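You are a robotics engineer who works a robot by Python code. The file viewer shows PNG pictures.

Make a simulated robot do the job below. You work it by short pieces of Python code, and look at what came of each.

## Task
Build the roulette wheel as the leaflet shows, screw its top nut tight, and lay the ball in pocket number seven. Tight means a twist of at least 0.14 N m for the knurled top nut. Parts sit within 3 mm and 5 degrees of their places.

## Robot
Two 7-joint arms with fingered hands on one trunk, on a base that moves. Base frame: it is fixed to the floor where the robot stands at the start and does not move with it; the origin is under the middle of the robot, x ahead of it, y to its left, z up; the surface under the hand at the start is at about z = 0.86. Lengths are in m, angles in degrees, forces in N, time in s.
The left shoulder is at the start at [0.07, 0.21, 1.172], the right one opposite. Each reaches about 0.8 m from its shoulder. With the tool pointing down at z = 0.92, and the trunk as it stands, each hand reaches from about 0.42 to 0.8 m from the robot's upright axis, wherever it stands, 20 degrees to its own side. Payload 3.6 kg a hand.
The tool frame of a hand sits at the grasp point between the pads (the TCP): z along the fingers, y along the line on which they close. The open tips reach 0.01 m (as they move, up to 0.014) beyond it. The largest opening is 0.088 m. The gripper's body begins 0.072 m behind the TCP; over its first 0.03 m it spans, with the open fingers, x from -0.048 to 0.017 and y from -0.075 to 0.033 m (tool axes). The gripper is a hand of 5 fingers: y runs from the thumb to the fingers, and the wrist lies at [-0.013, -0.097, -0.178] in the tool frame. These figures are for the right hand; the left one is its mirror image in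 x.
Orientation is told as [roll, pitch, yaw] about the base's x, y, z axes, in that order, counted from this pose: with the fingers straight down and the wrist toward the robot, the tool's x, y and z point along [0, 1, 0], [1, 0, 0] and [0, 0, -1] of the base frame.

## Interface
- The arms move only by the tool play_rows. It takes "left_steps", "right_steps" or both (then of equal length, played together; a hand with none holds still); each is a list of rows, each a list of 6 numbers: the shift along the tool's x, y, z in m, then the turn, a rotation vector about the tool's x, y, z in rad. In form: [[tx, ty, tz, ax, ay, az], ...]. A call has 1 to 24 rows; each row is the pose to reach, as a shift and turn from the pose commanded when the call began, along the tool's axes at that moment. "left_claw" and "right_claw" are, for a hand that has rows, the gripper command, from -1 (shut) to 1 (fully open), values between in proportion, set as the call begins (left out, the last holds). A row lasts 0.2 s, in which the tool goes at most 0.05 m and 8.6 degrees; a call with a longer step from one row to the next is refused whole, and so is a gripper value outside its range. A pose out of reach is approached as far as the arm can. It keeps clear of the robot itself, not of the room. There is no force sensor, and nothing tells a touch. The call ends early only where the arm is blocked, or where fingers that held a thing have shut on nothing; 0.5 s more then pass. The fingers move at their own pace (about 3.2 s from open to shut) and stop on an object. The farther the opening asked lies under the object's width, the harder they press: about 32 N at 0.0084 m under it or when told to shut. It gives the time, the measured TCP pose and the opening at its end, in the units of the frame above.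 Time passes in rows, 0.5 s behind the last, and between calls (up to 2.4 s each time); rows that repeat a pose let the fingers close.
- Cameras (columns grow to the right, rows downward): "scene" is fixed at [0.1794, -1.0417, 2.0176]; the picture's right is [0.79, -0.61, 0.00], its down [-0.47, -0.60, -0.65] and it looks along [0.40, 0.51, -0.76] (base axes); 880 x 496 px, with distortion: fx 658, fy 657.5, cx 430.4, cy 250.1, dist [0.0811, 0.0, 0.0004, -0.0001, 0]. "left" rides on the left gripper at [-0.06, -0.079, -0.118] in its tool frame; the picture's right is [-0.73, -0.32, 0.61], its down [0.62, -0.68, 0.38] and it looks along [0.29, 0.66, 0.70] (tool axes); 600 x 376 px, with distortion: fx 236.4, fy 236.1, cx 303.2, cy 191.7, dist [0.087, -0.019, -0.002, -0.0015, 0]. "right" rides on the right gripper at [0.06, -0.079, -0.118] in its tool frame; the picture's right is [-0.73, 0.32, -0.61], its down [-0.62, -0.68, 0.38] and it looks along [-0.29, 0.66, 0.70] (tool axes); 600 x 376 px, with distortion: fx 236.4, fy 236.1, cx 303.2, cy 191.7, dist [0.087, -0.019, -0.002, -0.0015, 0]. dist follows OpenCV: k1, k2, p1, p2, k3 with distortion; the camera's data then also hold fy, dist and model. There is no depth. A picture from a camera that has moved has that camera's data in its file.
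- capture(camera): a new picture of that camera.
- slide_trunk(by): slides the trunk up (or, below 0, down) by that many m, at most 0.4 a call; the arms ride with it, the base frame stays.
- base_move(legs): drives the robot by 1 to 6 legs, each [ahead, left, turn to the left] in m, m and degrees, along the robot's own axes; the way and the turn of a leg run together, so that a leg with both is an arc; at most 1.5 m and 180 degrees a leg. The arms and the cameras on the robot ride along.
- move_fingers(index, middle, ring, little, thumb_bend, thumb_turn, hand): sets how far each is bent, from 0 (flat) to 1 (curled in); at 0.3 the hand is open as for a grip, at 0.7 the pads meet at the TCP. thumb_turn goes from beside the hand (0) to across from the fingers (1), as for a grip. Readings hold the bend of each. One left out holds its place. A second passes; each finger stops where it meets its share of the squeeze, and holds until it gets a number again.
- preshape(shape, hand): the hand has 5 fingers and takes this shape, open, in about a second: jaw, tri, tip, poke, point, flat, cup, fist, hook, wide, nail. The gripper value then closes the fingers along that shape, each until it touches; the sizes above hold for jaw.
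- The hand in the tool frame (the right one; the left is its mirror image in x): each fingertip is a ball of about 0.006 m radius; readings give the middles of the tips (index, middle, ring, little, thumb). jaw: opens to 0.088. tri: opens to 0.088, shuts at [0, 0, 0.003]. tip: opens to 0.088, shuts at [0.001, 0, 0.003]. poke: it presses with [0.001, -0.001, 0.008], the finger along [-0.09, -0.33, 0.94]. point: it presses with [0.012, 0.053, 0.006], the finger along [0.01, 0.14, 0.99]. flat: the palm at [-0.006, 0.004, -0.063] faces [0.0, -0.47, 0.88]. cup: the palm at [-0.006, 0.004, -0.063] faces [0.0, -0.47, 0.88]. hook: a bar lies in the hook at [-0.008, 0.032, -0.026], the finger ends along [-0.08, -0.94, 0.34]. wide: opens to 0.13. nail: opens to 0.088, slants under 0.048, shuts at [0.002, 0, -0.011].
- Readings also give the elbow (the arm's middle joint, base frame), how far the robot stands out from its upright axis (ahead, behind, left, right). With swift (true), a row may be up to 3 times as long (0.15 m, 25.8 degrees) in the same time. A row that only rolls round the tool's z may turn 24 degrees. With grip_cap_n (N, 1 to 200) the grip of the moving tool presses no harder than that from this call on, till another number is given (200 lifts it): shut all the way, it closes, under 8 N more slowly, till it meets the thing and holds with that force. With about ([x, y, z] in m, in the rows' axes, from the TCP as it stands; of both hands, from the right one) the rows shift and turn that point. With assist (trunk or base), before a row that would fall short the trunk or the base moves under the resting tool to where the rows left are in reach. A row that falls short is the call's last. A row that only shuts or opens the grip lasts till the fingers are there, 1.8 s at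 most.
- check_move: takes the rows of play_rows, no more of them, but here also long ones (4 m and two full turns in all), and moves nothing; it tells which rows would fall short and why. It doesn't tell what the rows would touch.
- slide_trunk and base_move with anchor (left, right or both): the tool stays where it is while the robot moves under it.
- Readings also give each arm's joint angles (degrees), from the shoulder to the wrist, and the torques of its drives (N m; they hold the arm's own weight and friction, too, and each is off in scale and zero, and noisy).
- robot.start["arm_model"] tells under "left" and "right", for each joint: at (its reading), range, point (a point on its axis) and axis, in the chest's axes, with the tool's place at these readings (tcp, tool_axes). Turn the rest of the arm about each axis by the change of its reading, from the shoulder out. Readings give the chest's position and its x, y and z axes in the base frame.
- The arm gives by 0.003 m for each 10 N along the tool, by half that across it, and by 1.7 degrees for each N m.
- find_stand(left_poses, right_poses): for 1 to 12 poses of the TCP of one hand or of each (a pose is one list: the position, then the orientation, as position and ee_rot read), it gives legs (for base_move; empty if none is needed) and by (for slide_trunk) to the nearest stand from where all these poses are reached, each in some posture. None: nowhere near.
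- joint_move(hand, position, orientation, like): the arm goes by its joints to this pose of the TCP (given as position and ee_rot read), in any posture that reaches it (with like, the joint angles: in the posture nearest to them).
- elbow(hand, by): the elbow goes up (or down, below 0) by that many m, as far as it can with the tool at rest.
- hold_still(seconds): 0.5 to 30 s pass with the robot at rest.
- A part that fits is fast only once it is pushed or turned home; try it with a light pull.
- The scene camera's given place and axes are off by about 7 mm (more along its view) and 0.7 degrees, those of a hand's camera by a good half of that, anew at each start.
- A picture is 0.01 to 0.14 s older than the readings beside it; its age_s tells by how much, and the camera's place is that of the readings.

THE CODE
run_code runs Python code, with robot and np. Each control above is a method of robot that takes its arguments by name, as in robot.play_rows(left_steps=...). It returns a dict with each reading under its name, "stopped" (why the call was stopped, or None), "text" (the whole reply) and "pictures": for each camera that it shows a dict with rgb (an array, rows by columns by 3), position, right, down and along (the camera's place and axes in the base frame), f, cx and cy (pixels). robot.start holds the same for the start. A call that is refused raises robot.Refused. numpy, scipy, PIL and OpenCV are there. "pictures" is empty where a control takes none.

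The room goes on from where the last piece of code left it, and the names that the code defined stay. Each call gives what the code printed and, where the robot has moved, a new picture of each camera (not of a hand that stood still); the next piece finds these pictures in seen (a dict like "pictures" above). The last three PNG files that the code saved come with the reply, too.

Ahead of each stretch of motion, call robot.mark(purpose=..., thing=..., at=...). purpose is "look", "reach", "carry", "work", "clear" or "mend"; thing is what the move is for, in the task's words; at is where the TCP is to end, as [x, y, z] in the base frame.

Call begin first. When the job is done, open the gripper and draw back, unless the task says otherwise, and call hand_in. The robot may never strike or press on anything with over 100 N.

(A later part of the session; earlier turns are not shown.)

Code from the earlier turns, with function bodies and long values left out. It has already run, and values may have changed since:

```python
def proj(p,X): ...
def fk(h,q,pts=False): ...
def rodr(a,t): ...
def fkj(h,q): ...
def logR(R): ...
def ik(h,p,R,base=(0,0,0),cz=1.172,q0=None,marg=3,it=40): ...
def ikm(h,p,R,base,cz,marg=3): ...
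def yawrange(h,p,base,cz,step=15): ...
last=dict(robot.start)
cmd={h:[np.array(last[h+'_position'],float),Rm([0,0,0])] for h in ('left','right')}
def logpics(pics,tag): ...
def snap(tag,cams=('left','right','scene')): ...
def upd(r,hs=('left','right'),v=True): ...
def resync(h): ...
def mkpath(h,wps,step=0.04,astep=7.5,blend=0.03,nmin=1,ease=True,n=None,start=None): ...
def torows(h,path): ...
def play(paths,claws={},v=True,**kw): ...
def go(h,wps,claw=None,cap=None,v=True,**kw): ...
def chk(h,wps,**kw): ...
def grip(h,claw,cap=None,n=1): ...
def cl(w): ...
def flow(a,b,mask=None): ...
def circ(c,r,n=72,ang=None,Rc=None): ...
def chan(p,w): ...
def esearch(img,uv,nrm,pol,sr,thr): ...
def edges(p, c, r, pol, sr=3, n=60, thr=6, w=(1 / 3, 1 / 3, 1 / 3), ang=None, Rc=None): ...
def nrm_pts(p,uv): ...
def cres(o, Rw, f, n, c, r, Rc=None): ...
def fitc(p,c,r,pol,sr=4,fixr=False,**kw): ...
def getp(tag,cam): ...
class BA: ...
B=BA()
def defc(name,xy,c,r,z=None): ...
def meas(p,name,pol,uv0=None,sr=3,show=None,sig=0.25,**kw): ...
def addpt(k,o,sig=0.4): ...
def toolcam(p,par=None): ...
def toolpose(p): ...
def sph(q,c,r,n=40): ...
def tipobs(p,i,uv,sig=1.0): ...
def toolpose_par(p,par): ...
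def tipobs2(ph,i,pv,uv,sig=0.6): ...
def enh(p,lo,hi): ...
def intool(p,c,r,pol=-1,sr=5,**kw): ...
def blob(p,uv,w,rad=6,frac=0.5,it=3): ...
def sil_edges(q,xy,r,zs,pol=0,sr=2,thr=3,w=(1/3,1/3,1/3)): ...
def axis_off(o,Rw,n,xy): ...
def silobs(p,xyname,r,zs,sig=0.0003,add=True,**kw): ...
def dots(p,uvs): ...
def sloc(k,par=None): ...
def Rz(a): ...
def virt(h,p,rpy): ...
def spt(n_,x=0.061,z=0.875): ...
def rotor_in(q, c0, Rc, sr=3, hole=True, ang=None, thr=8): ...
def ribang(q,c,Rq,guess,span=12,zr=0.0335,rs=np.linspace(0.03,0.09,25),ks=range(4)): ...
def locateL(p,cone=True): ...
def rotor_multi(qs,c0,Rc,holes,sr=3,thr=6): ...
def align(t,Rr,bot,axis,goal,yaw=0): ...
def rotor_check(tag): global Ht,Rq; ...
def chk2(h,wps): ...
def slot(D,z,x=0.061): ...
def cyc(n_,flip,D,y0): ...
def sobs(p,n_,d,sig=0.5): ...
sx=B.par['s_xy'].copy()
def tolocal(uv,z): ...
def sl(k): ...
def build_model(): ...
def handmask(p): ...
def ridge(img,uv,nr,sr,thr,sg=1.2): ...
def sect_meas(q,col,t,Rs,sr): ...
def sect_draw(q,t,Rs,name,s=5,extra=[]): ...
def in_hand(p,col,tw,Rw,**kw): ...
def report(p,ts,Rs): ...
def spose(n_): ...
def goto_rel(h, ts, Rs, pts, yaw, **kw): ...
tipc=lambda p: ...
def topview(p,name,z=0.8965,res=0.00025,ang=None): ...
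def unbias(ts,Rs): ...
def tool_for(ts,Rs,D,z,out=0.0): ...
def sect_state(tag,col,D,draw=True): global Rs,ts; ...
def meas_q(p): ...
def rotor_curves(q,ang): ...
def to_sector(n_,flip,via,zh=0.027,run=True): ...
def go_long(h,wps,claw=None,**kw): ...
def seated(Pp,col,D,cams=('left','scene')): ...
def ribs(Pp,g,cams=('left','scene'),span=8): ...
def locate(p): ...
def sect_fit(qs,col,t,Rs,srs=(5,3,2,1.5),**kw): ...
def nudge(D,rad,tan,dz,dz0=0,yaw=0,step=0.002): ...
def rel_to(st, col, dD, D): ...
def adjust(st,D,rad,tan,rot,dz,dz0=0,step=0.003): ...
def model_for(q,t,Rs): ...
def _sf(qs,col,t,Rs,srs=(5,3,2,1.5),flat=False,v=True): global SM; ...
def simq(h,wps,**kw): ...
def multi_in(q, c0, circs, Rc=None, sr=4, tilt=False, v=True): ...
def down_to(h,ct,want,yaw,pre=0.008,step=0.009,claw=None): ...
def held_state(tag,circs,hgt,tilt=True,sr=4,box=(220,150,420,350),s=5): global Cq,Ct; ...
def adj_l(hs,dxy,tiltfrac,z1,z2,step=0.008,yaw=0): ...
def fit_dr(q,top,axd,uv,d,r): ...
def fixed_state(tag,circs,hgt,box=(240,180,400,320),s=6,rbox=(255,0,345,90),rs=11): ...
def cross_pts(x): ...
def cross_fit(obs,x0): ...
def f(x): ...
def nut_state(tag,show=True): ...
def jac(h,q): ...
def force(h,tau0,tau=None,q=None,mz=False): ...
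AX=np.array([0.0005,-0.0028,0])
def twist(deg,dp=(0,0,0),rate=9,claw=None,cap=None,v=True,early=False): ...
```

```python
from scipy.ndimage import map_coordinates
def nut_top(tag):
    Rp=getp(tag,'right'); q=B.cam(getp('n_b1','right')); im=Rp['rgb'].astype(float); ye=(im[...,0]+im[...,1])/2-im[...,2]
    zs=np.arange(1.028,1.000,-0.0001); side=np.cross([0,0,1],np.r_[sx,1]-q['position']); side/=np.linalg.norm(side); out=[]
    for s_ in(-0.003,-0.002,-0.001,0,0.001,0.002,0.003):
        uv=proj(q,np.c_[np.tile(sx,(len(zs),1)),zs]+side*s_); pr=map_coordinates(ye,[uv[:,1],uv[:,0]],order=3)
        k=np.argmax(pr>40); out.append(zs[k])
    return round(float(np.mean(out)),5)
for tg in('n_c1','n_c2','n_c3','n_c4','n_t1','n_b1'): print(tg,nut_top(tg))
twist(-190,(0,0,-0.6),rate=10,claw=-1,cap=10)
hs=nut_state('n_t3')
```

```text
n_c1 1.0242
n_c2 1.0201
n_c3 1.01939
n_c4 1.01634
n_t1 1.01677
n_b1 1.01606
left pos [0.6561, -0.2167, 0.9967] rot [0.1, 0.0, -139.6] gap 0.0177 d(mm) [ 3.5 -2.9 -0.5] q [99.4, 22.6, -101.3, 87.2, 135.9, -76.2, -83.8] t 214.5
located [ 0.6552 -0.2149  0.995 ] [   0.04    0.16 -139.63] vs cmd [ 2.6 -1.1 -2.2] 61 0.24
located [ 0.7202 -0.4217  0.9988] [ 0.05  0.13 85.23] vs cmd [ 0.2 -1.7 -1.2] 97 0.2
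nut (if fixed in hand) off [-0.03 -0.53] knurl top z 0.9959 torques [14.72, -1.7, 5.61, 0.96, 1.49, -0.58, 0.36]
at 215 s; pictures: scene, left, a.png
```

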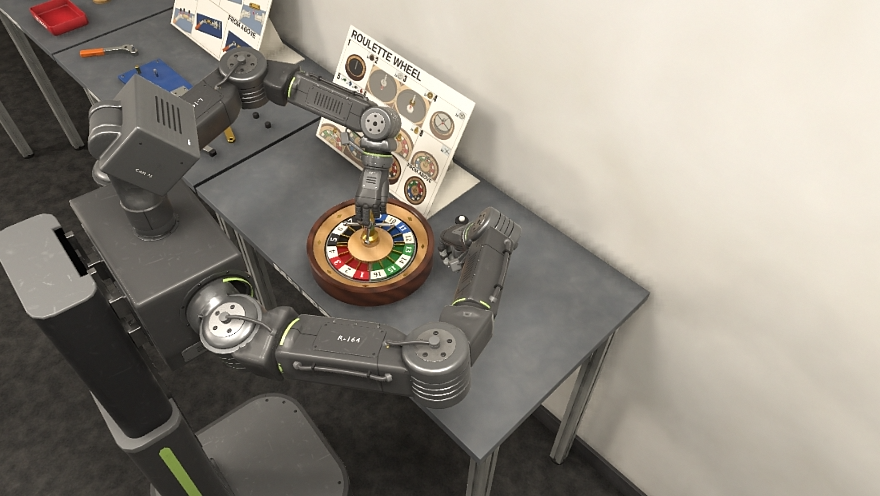

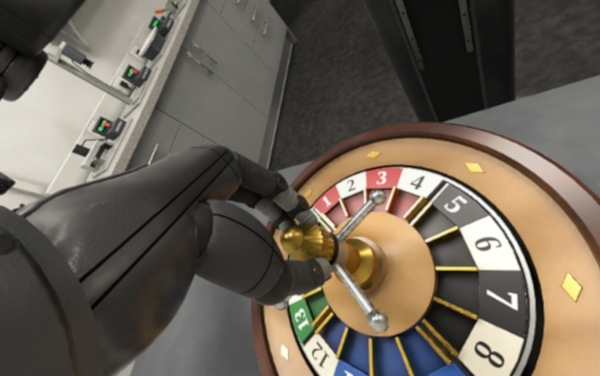

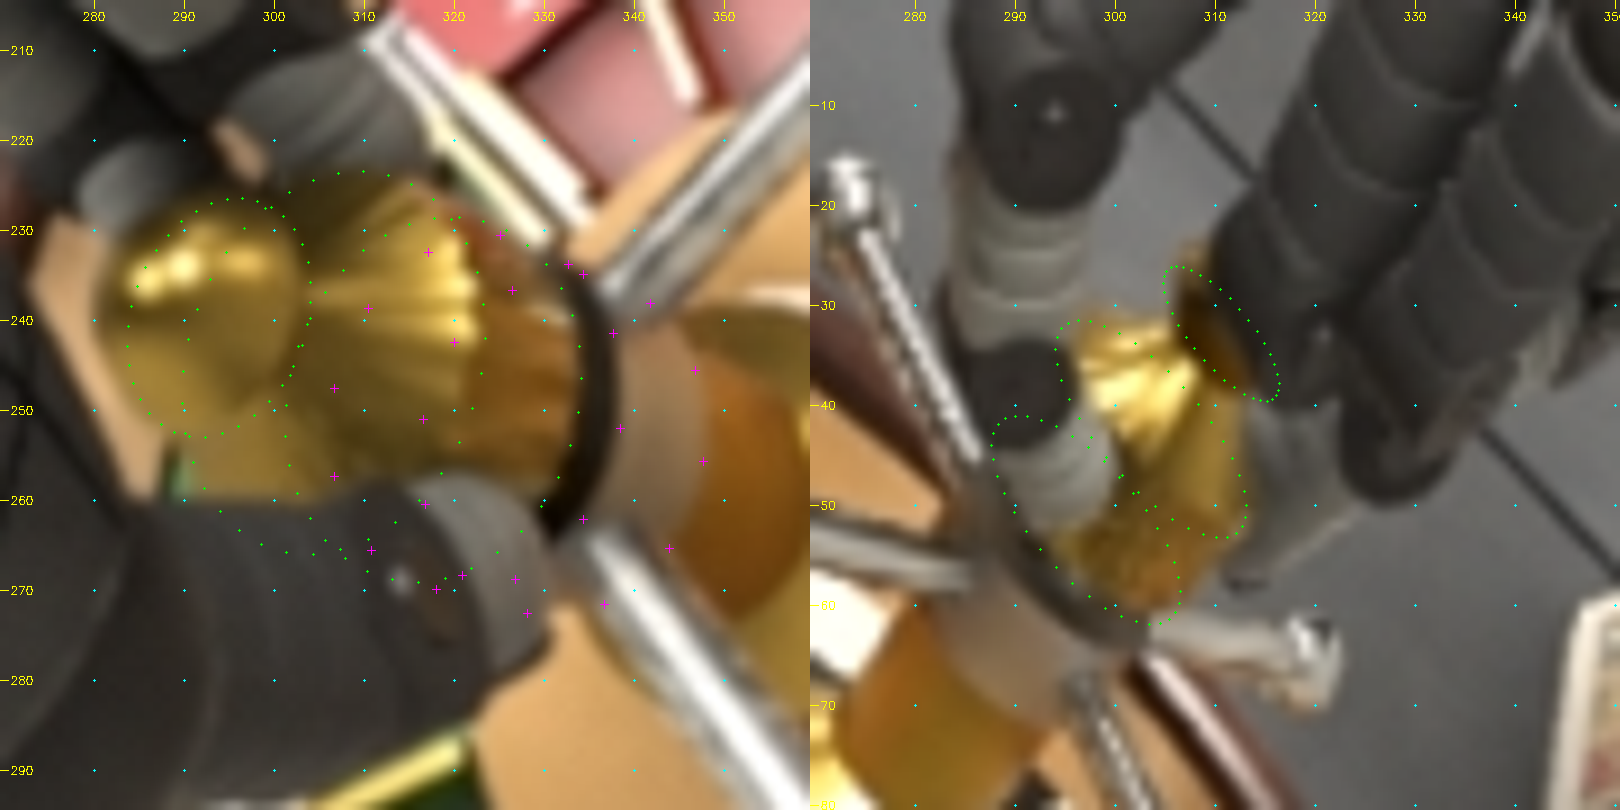

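```python
twist(190,(0,0.3,0),rate=17,claw=cl(0.040))
hs=nut_state('n_b2'); print(nut_top('n_b1'),nut_top('n_b2'))
```

```text
left pos [0.6587, -0.2118, 0.9971] rot [-0.3, -0.6, 49.9] gap 0.0406 d(mm) [ 1.4 -1.5 -0.1] q [128.1, -1.7, -124.0, 107.8, 98.5, -80.6, 145.8] t 218.8
located [ 0.6589 -0.2113  0.9956] [-0.28 -0.51 49.87] vs cmd [ 1.6 -1.1 -1.6] 64 0.14
located [ 0.7196 -0.4216  0.9992] [-0.    0.13 85.23] vs cmd [-0.4 -1.6 -0.8] 94 0.21
nut (if fixed in hand) off [-0.99 -0.22] knurl top z 0.9964 torques [11.44, 2.04, 3.33, -2.35, -0.11, -0.39, 0.24]
1.01606 1.01564
at 219 s; pictures: scene, left, a.png
```

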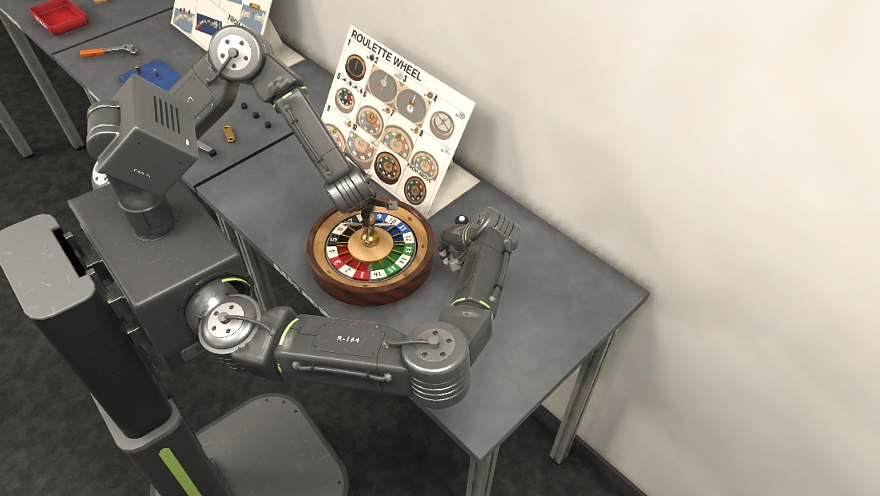

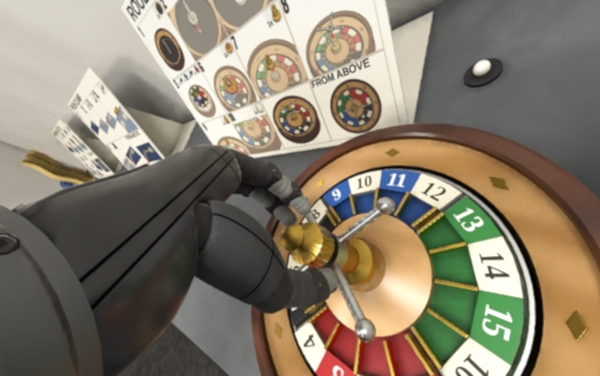

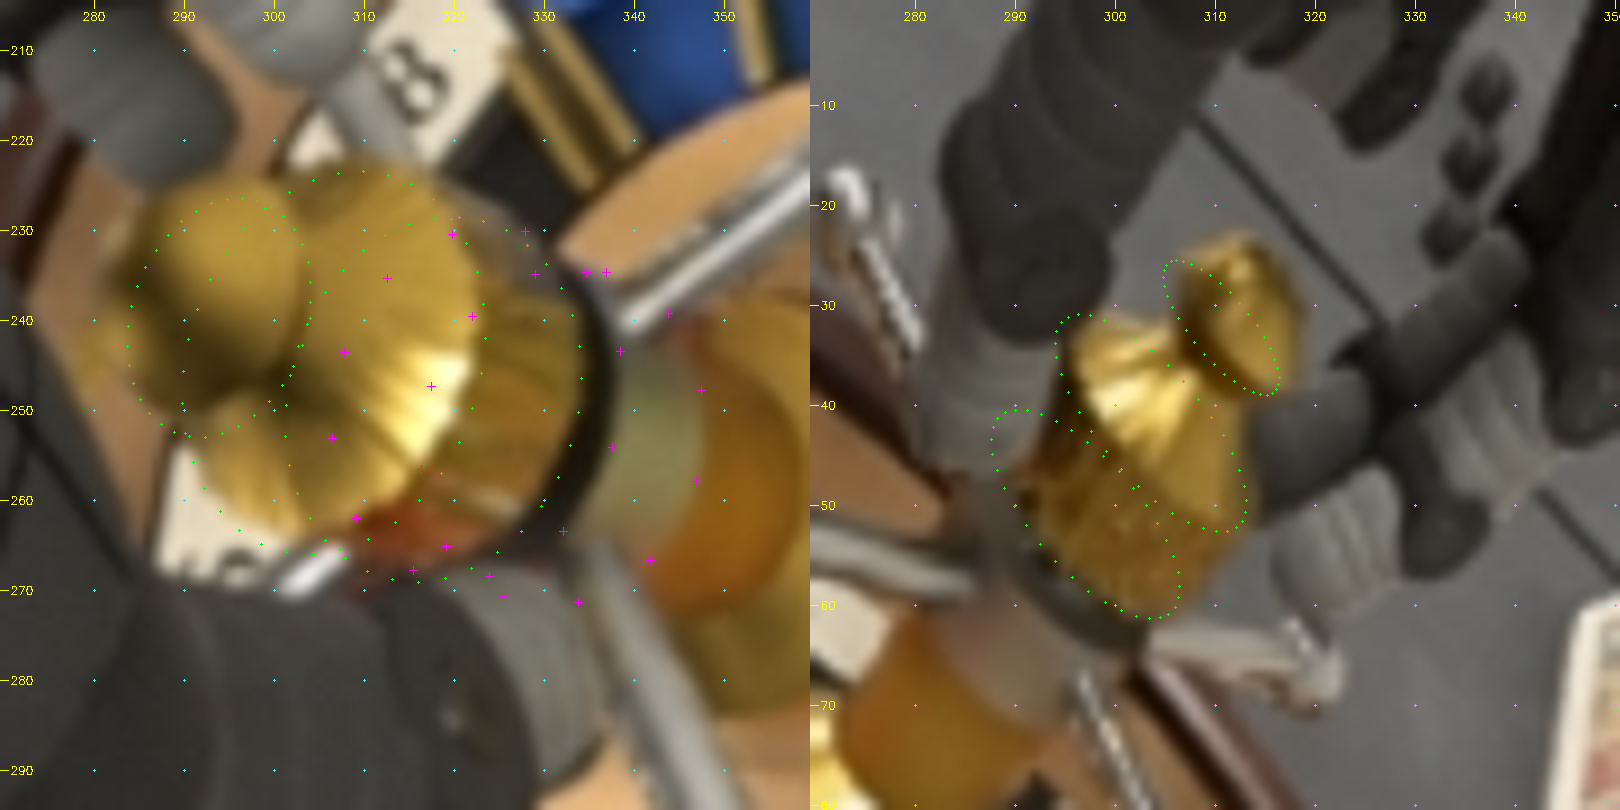

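```python
nstroke=2; HT=[1.01606,1.01564]
def cycle(up=0.0,dz=-0.6,cap=10,show=False):
    global nstroke,hs
    nstroke+=1
    r=twist(-190,(-0.6,0,dz),rate=10,claw=-1,cap=cap,v=False)
    h1=nut_state('n_s%d'%nstroke,show=False); print('   gap',last['left_finger_gap'],'yaw',last['left_ee_rot'][2])
    if r['stopped']: raise RuntimeError('stopped')
    r=twist(190,(0.6,0,up),rate=17,claw=cl(0.040),v=False)
    hs=nut_state('n_b%d'%nstroke,show=show); HT.append(nut_top('n_b%d'%nstroke)); print('== stroke',nstroke,'top',HT[-1],'drop',round((HT[-2]-HT[-1])*1000,2))
    if r['stopped']: raise RuntimeError('stopped')
cycle(up=0.6); cycle(up=0.6,show=True)
```

```text
located [ 0.6546 -0.2146  0.9945] [   0.27    0.23 -139.66] vs cmd [ 2.6 -1.  -2.1] 62 0.24
located [ 0.7201 -0.4219  0.9988] [ 0.04  0.11 85.22] vs cmd [ 0.1 -1.9 -1.2] 97 0.21
nut (if fixed in hand) off [-0.61 -0.2 ] knurl top z 0.9953 torques [14.2, -1.09, 5.45, 0.67, 0.95, -0.68, 0.41]
   gap 0.0182 yaw -139.9
located [ 0.6598 -0.2109  0.995 ] [-0.35 -0.2  49.94] vs cmd [ 2.6 -0.7 -2.2] 64 0.15
located [ 0.7201 -0.4212  0.9989] [ 0.02  0.14 85.23] vs cmd [ 0.1 -1.2 -1.1] 94 0.2
nut (if fixed in hand) off [-0.03  0.18] knurl top z 0.9957 torques [11.79, 2.06, 3.73, -2.24, -0.11, -0.35, 0.23]
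== stroke 3 top 1.0153 drop 0.34
located [ 0.6541 -0.2142  0.9943] [  -0.02    0.28 -139.9 ] vs cmd [ 2.  -0.7 -2.3] 58 0.24
located [ 0.7201 -0.4213  0.9989] [ 0.03  0.14 85.23] vs cmd [ 0.1 -1.3 -1.1] 95 0.22
nut (if fixed in hand) off [-1.15  0.11] knurl top z 0.9951 torques [15.38, -1.96, 6.24, 0.91, 1.62, -0.18, 0.32]
   gap 0.0169 yaw -140.0
located [ 0.6593 -0.2106  0.9954] [-0.32 -0.38 50.17] vs cmd [ 2.  -0.3 -1.8] 64 0.15
located [ 0.7198 -0.4214  0.9991] [ 0.    0.13 85.23] vs cmd [-0.2 -1.4 -0.9] 96 0.22
nut (if fixed in hand) off [-0.54  0.51] knurl top z 0.9961 torques [11.59, 2.07, 3.65, -2.41, -0.09, -0.42, 0.24]
== stroke 4 top 1.01416 drop 1.14
at 240 s; pictures: scene, a.png
```

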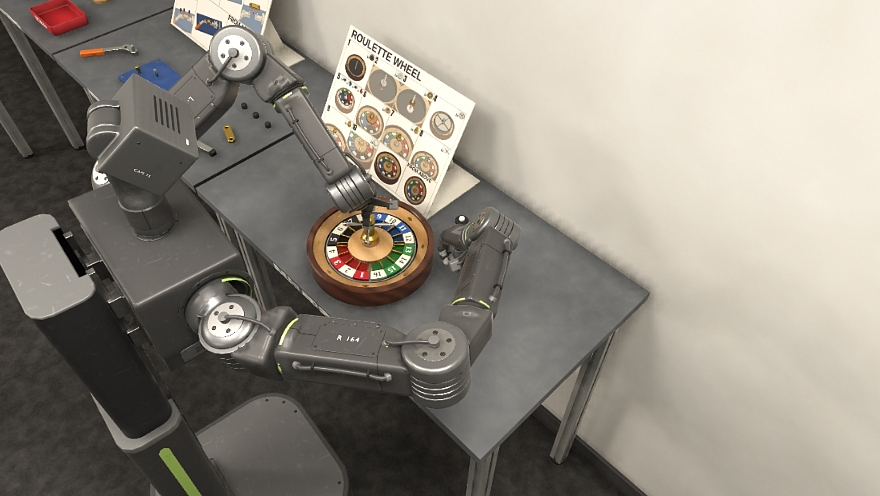

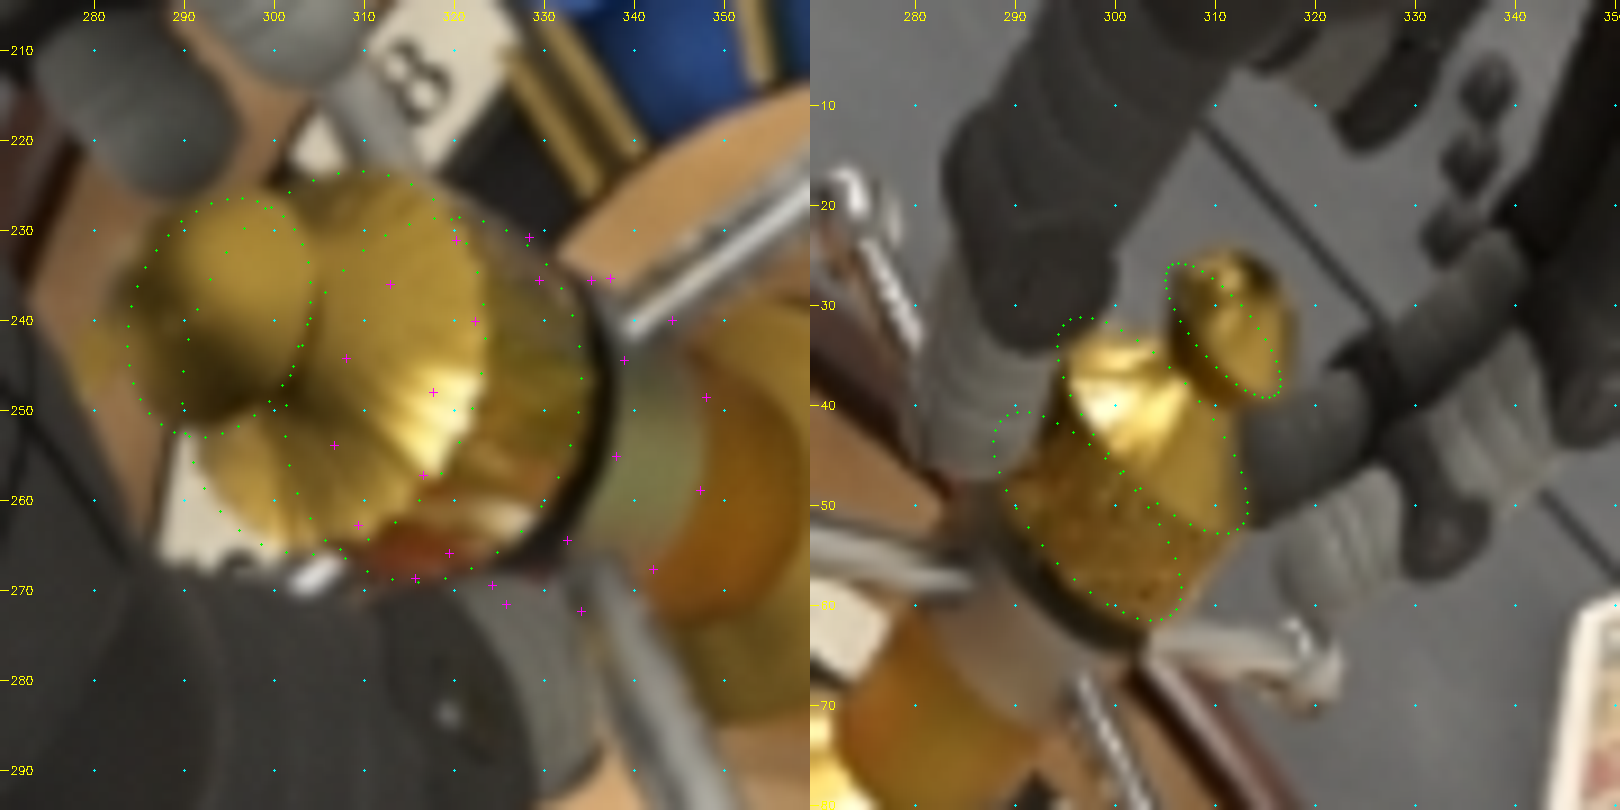

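```python
def cycle(up=0.0,dz=-0.65,cap=10,show=False):
    global nstroke,hs
    nstroke+=1
    r=twist(-190,(-0.1,0,dz),rate=10,claw=-1,cap=cap,v=False)
    h1=nut_state('n_s%d'%nstroke,show=False); print('   gap',last['left_finger_gap'],'yaw',last['left_ee_rot'][2],last.get('left_fingertips'))
    if r['stopped']: raise RuntimeError('stopped')
    r=twist(190,(0.1,0,up),rate=17,claw=cl(0.040),v=False)
    hs=nut_state('n_b%d'%nstroke,show=show); HT.append(nut_top('n_b%d'%nstroke)); print('== stroke',nstroke,'top',HT[-1],'drop',round((HT[-2]-HT[-1])*1000,2))
    if r['stopped']: raise RuntimeError('stopped')
cycle(up=0.1); cycle(up=0.1,show=True)
print([k for k in last if k.startswith('left')])
```

```text
located [ 0.6542 -0.2136  0.9941] [   0.04    0.39 -139.75] vs cmd [ 1.7 -0.1 -2.5] 58 0.23
located [ 0.72   -0.4211  0.9992] [ 0.02  0.14 85.23] vs cmd [ 0.  -1.1 -0.8] 94 0.21
nut (if fixed in hand) off [-0.99  0.77] knurl top z 0.9949 torques [15.02, -1.95, 6.68, 0.6, 1.35, 0.14, 0.26]
   gap 0.0179 yaw -140.0 [[-0.0072, 0.0114, 0.0028], [0.0082, 0.0123, 0.0024], [0.021, -0.0029, -0.0559], [0.031, -0.0047, -0.0593], [0.0006, -0.0189, 0.0021]]
located [ 0.6599 -0.2107  0.9948] [-0.46 -0.24 49.92] vs cmd [ 2.7 -0.4 -1.9] 64 0.16
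located [ 0.72   -0.4213  0.9991] [ 0.03  0.13 85.23] vs cmd [ 0.  -1.3 -0.9] 92 0.2
nut (if fixed in hand) off [0.09 0.4 ] knurl top z 0.9956 torques [11.72, 1.91, 3.54, -2.36, -0.1, -0.35, 0.27]
== stroke 5 top 1.01337 drop 0.79
located [ 0.6537 -0.2134  0.9936] [   0.01    0.15 -140.05] vs cmd [ 1.2  0.1 -2.4] 61 0.23
located [ 0.7199 -0.4215  0.9991] [ 0.01  0.14 85.23] vs cmd [-0.1 -1.5 -0.9] 95 0.22
nut (if fixed in hand) off [-1.5  0.9] knurl top z 0.9944 torques [15.21, -1.3, 5.76, 0.05, 0.99, 0.02, 0.23]
   gap 0.0187 yaw -140.0 [[-0.0081, 0.0099, 0.0028], [0.0084, 0.0123, 0.003], [0.0211, -0.0046, -0.0545], [0.0314, -0.0048, -0.0592], [0.0009, -0.0195, 0.0019]]
located [ 0.6589 -0.2113  0.9941] [-0.26 -0.28 50.39] vs cmd [ 1.6 -1.1 -2. ] 64 0.14
located [ 0.7198 -0.4214  0.9991] [-0.    0.13 85.22] vs cmd [-0.2 -1.4 -0.9] 94 0.22
nut (if fixed in hand) off [-0.99 -0.25] knurl top z 0.9949 torques [11.61, 2.09, 3.39, -2.43, -0.06, -0.39, 0.27]
== stroke 6 top 1.01257 drop 0.8
['left_position', 'left_ee_rot', 'left_finger_gap', 'left_shape', 'left_bend', 'left_fingertips', 'left_joint angles', 'left_joint torques', 'left_elbow', "left joints allow a turn about the tool's z of"]
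at 261 s; pictures: scene, a.png
```

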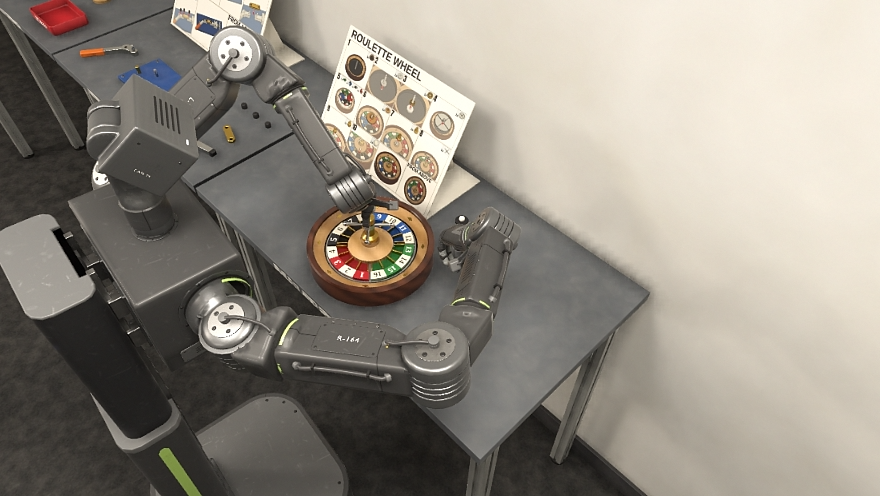

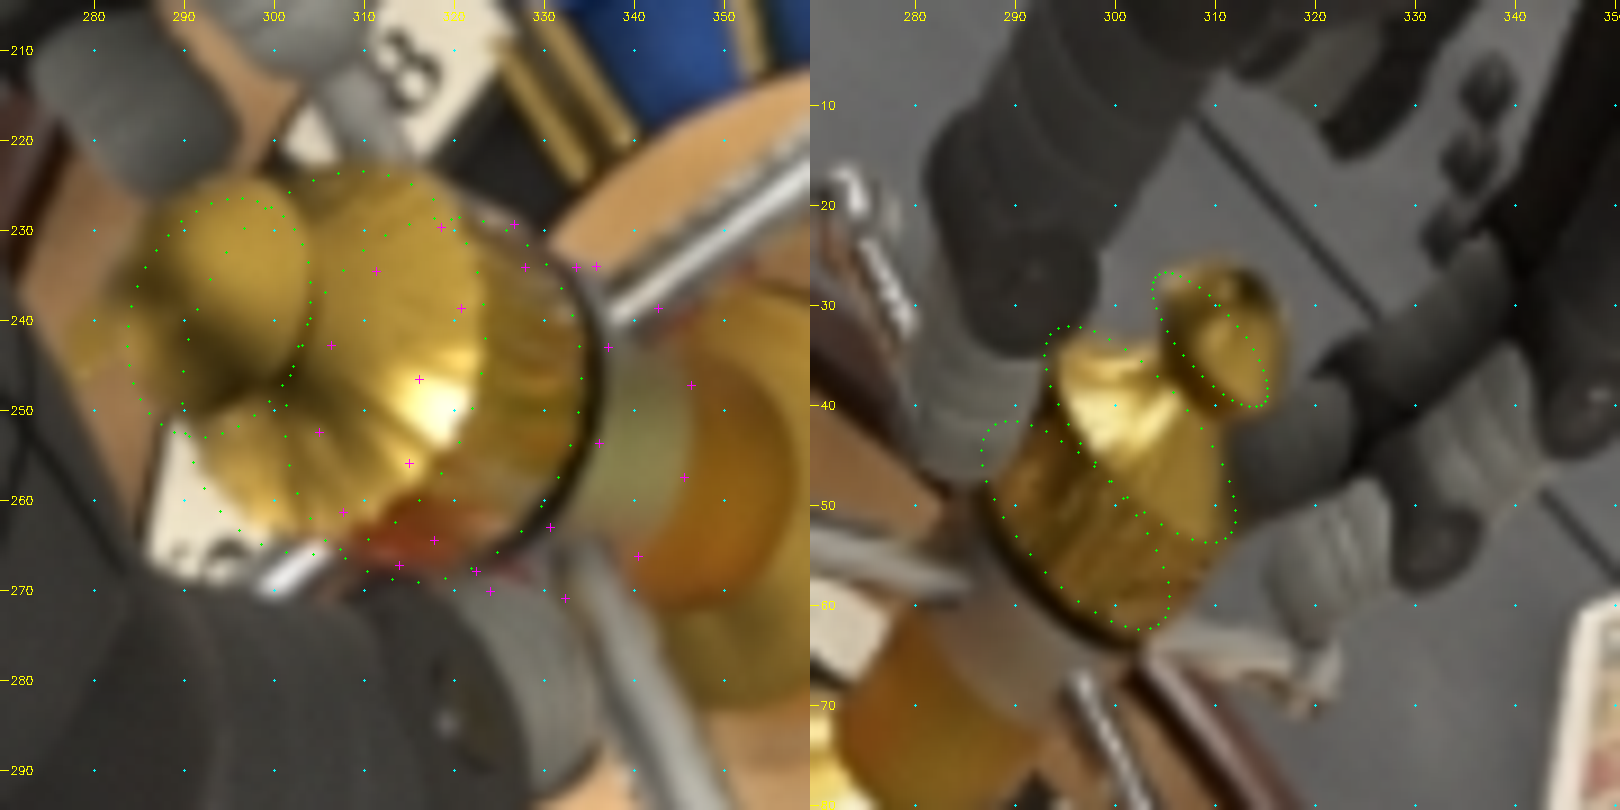

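```python
def shear():
    f=np.array(last['left_fingertips']); return round((f[4,0]-(f[0,0]+f[1,0])/2)*1000,2)
def stroke(deg=190,cap=10,first=True,show=False,rate=10):
    global nstroke,hs
    nstroke+=1
    r=twist(-deg,(0.2*deg/190,-0.3*deg/190,-0.66*deg/190),rate=rate,claw=-1 if first else None,cap=cap,v=False)
    hs=nut_state('n_s%d'%nstroke,show=show); print('   gap',last['left_finger_gap'],'yaw',last['left_ee_rot'][2],'shear',shear(),last.get('left_fingertips'))
    if r['stopped']: raise RuntimeError('stopped')
def back(deg=190,up=0.0,show=False):
    global hs
    r=twist(deg,(-0.2*deg/190,0.3*deg/190,up),rate=17,claw=cl(0.040),v=False)
    hs=nut_state('n_b%d'%nstroke,show=show); HT.append(nut_top('n_b%d'%nstroke)); print('== stroke',nstroke,'top',HT[-1],'drop',round((HT[-2]-HT[-1])*1000,2))
    if r['stopped']: raise RuntimeError('stopped')
for i in range(2):
    stroke(show=True)
    if abs(shear()-0.5)>1.6: print('resistance'); break
    back(show=True)
    if HT[-2]-HT[-1]<0.0003: break
```

```text
located [ 0.6552 -0.2144  0.9933] [   0.35    0.05 -139.96] vs cmd [ 2.4 -0.6 -2.1] 59 0.23
located [ 0.7202 -0.4214  0.9989] [ 0.06  0.12 85.18] vs cmd [ 0.2 -1.4 -1.1] 91 0.23
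nut (if fixed in hand) off [-0.04 -0.05] knurl top z 0.9941 torques [14.68, -2.24, 6.17, 1.36, 1.6, -0.43, 0.35]
   gap 0.0182 yaw -140.0 shear -0.35 [[-0.0069, 0.0133, 0.0029], [0.0076, 0.0125, 0.0018], [0.0211, -0.0038, -0.0559], [0.0309, -0.005, -0.0585], [0.0, -0.0187, 0.0028]]
located [ 0.6589 -0.2112  0.9932] [-0.19 -0.41 50.18] vs cmd [ 1.6 -0.9 -2.2] 64 0.14
located [ 0.7199 -0.4212  0.9991] [-0.04  0.09 85.29] vs cmd [-0.1 -1.2 -0.9] 91 0.21
nut (if fixed in hand) off [-0.95 -0.06] knurl top z 0.994 torques [11.71, 1.91, 3.35, -2.41, -0.07, -0.39, 0.28]
== stroke 7 top 1.01201 drop 0.56
located [ 0.6588 -0.2165  0.9919] [   0.63    0.51 -138.89] vs cmd [ 6.  -2.6 -2.9] 60 0.23
located [ 0.7213 -0.4225  0.9984] [ 0.12  0.13 85.2 ] vs cmd [ 1.3 -2.5 -1.6] 93 0.22
nut (if fixed in hand) off [ 3.59 -2.06] knurl top z 0.9928 torques [12.74, -2.1, 4.18, 4.44, 2.38, -2.91, 0.5]
   gap 0.0158 yaw -139.0 shear -7.55 [[-0.0088, 0.0134, 0.0029], [0.0097, 0.0083, 0.0028], [0.0209, -0.003, -0.0551], [0.031, -0.0036, -0.0592], [-0.0071, -0.017, 0.002]]
resistance
at 278 s; pictures: scene, left, a.png
```

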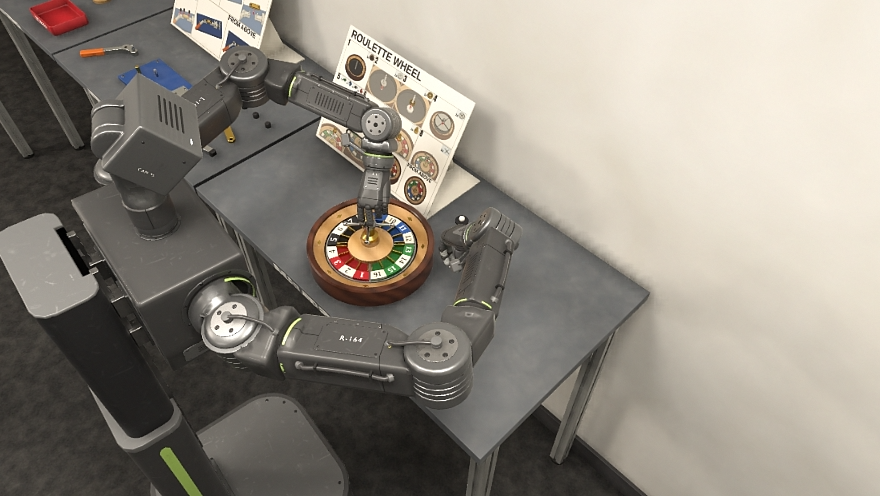

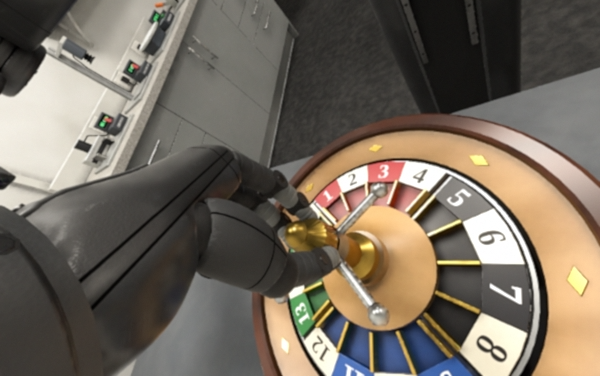

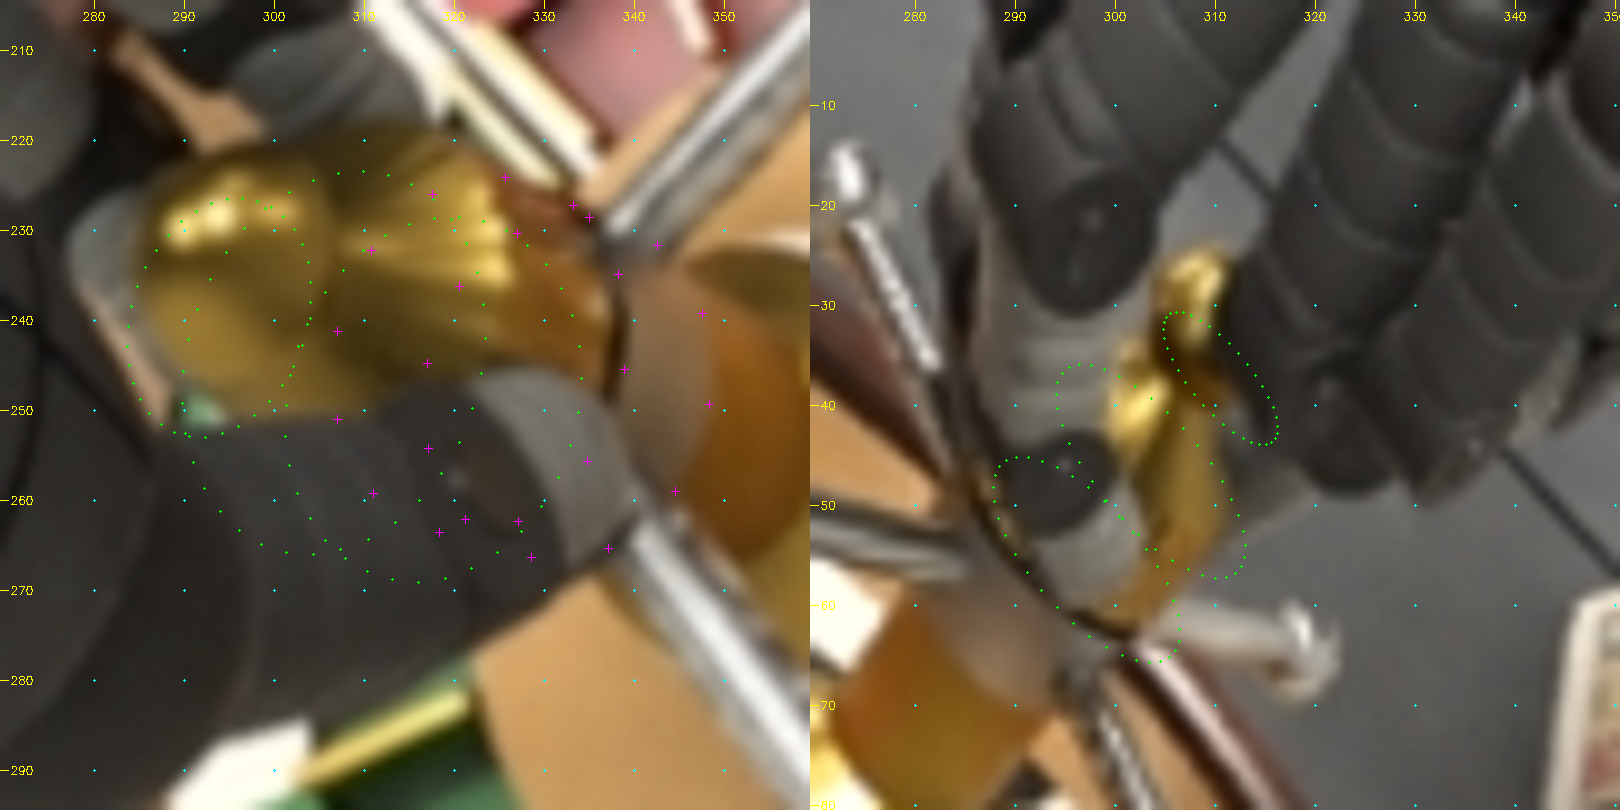

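```python
def tq(n=4):
    o=[]
    for i in range(n):
        r=robot.capture(camera='left'); upd(r,v=False); o.append(r['left_joint torques'])
    return np.array(o)
tl=tq(4); print(tl); ql_=list(last['left_joint angles']); print(last['left_fingertips'],last['left_bend'])
Pload=hs['P']
grip('left',cl(0.040))
tf=tq(4); print(tf)
hs=nut_state('n_o8')
force('left',tf.mean(0),tl.mean(0),ql_,mz=True)
J=jac('left',ql_); print(np.linalg.lstsq(J.T,tl.mean(0)-tf.mean(0),rcond=None)[0])
```

```text
Traceback (most recent call last):
  File "code133", line 6, in <module>
    tl=tq(4); print(tl); ql_=list(last['left_joint angles']); print(last['left_fingertips'],last['left_bend'])
  File "code133", line 4, in tq
    r=robot.capture(camera='left'); upd(r,v=False); o.append(r['left_joint torques'])
                                                             ~^^^^^^^^^^^^^^^^^^^^^^
KeyError: 'left_joint torques'
at 278 s; pictures: none, as the robot has not moved
```

```python
tl=np.array(last['left_joint torques']); ql_=list(last['left_joint angles']); print(tl,last['left_fingertips'],last['left_bend'])
Pload=hs['P']
grip('left',cl(0.040))
tf=np.array(last['left_joint torques']); print(tf)
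hs=nut_state('n_o8')
force('left',tf,tl,ql_,mz=True)
J=jac('left',ql_); print(np.linalg.lstsq(J.T,tl-tf,rcond=None)[0]); print(J[:,4:].round(3))
```

```text
[12.74 -2.1   4.18  4.44  2.38 -2.91  0.5 ] [[-0.0088, 0.0134, 0.0029], [0.0097, 0.0083, 0.0028], [0.0209, -0.003, -0.0551], [0.031, -0.0036, -0.0592], [-0.0071, -0.017, 0.002]] [0.62, 0.69, 1.0, 1.0, 0.61, 0.96]
left pos [0.6541, -0.2152, 0.9929] rot [-0.2, 0.5, -139.8] gap 0.0398 d(mm) [ 1.3 -1.4 -1.9] q [99.9, 22.5, -102.7, 87.5, 136.3, -75.3, -84.4] t 279.1
[14.82 -0.59  5.75 -0.22  0.59  0.09  0.28]
located [ 0.6532 -0.214   0.9921] [  -0.06    0.68 -139.69] vs cmd [ 0.4 -0.2 -2.6] 59 0.23
located [ 0.7201 -0.4217  0.9991] [ 0.06  0.12 85.24] vs cmd [ 0.1 -1.7 -0.9] 93 0.21
nut (if fixed in hand) off [-2.    0.37] knurl top z 0.993 torques [14.82, -0.59, 5.75, -0.22, 0.59, 0.09, 0.28]
hand pushes with [-15.16   6.56   1.33  -0.37] res [-0.01  0.29  0.17  0.35 -0.03  0.01  0.01]
[-12.8579   5.1792   1.2392   0.3319   0.4117  -0.5994]
[[-0.151  0.111 -0.027]
 [-0.091 -0.168  0.016]
 [ 0.093  0.003  0.007]
 [-0.447 -0.682  0.438]
 [ 0.884 -0.437  0.398]
 [ 0.14   0.587  0.806]]
at 279 s; pictures: scene, left, a.png
```

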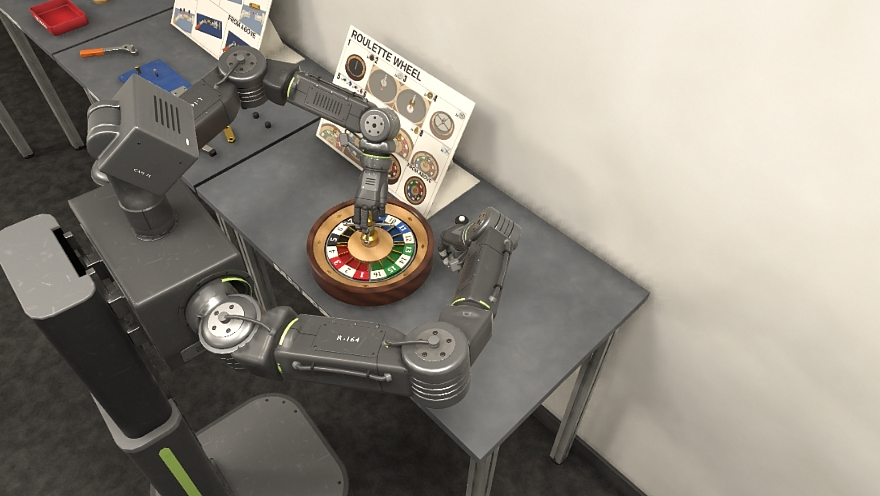

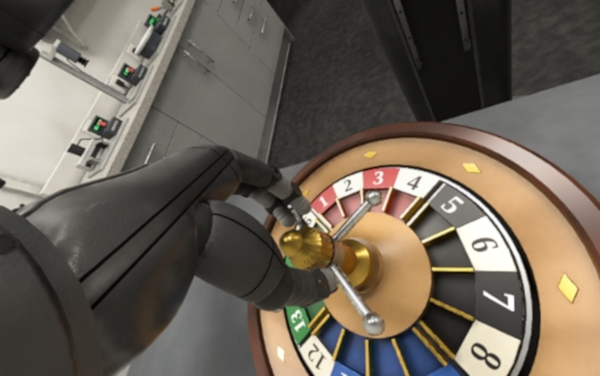

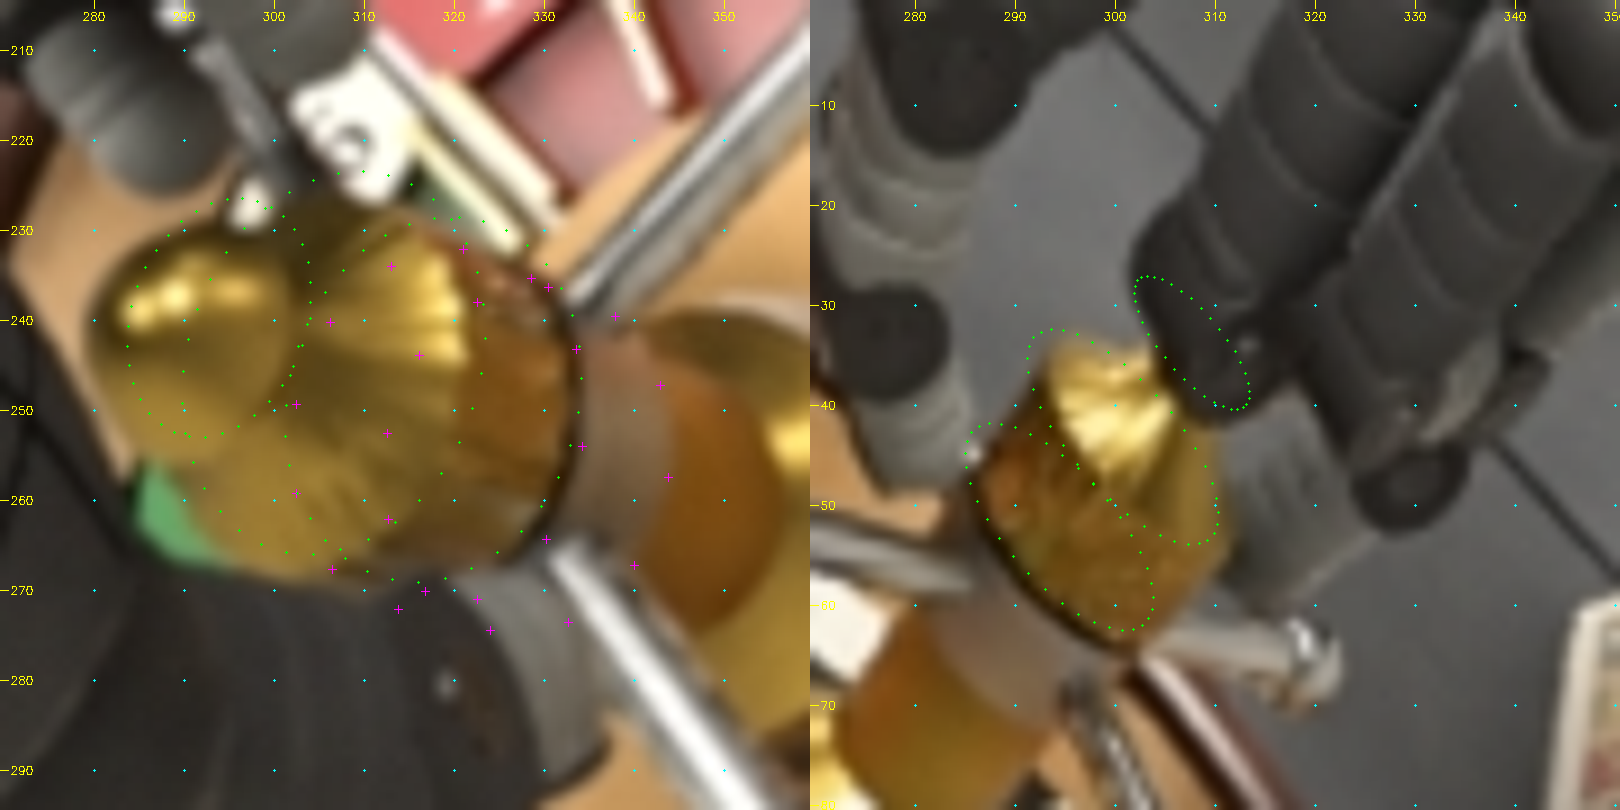

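```python
twist(70,(0.6,0,0.5),rate=15)
hs=nut_state('n_f0'); ta=np.array(last['left_joint torques']); P0=hs['P']
```

```text
left pos [0.6578, -0.2169, 0.9942] rot [0.3, 0.3, -69.7] gap 0.0398 d(mm) [ 1.4 -1.7 -1.1] q [125.6, 26.9, -130.5, 116.2, 108.9, -21.7, 4.0] t 280.9
located [ 0.6577 -0.2159  0.9931] [  0.2    0.36 -69.64] vs cmd [ 1.3 -0.7 -2.2] 65 0.14
located [ 0.7201 -0.4216  0.9991] [ 0.07  0.14 85.26] vs cmd [ 0.1 -1.6 -0.9] 92 0.21
nut (if fixed in hand) off [-0.48 -0.18] knurl top z 0.9939 torques [12.08, -1.12, 4.69, -1.76, 0.07, 0.62, 0.28]
at 281 s; pictures: scene, left, a.png
```

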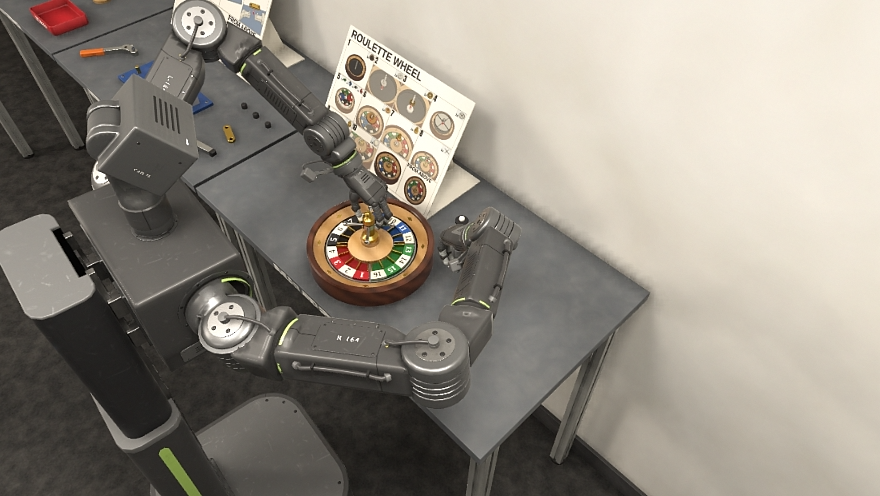

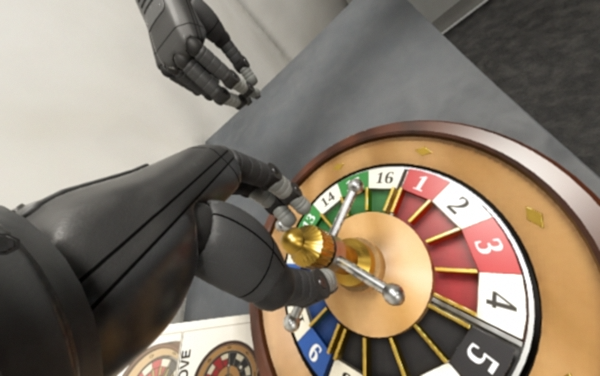

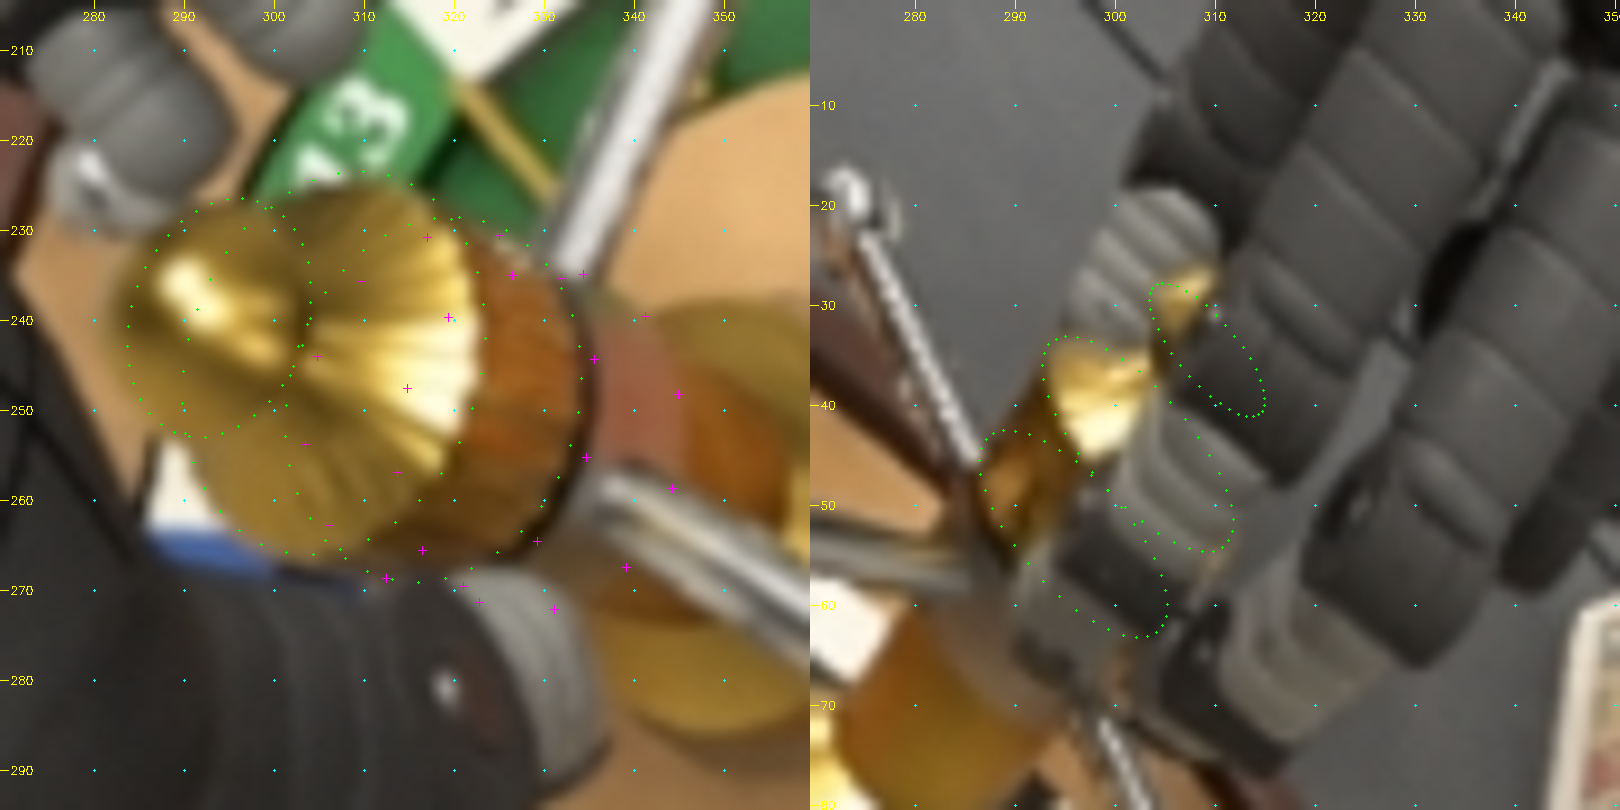

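```python
twist(-22,(0,0,0),rate=6,claw=-1,cap=14)
hs=nut_state('n_f1'); tb=np.array(last['left_joint torques']); qb_=list(last['left_joint angles']); print(shear(),last['left_fingertips']); tB=hs['t']
force('left',ta,tb,qb_,mz=True)
```

```text
left pos [0.657, -0.2168, 0.993] rot [0.2, 0.3, -91.5] gap 0.0142 d(mm) [ 1.7 -1.6 -2.3] q [110.0, 32.5, -113.1, 107.9, 122.0, -40.7, -32.7] t 284.0
located [ 0.6567 -0.2162  0.9932] [  0.23   0.52 -91.42] vs cmd [ 1.4 -1.  -2. ] 67 0.19
located [ 0.72   -0.4214  0.9991] [ 0.05  0.13 85.25] vs cmd [ 0.  -1.4 -0.9] 94 0.21
nut (if fixed in hand) off [-0.43 -0.46] knurl top z 0.9941 torques [13.44, -1.84, 6.22, -0.24, 0.5, 0.3, 0.2]
-4.35 [[-0.0071, 0.0112, 0.0025], [0.008, 0.0096, 0.0023], [0.0206, -0.0038, -0.055], [0.0308, -0.0052, -0.0589], [-0.0039, -0.0187, 0.0037]]
hand pushes with [-3.48  1.31  4.61 -0.29] res [-0.25  0.47 -0.19 -0.26  0.08  0.02 -0.03]
at 284 s; pictures: scene, left, a.png
```

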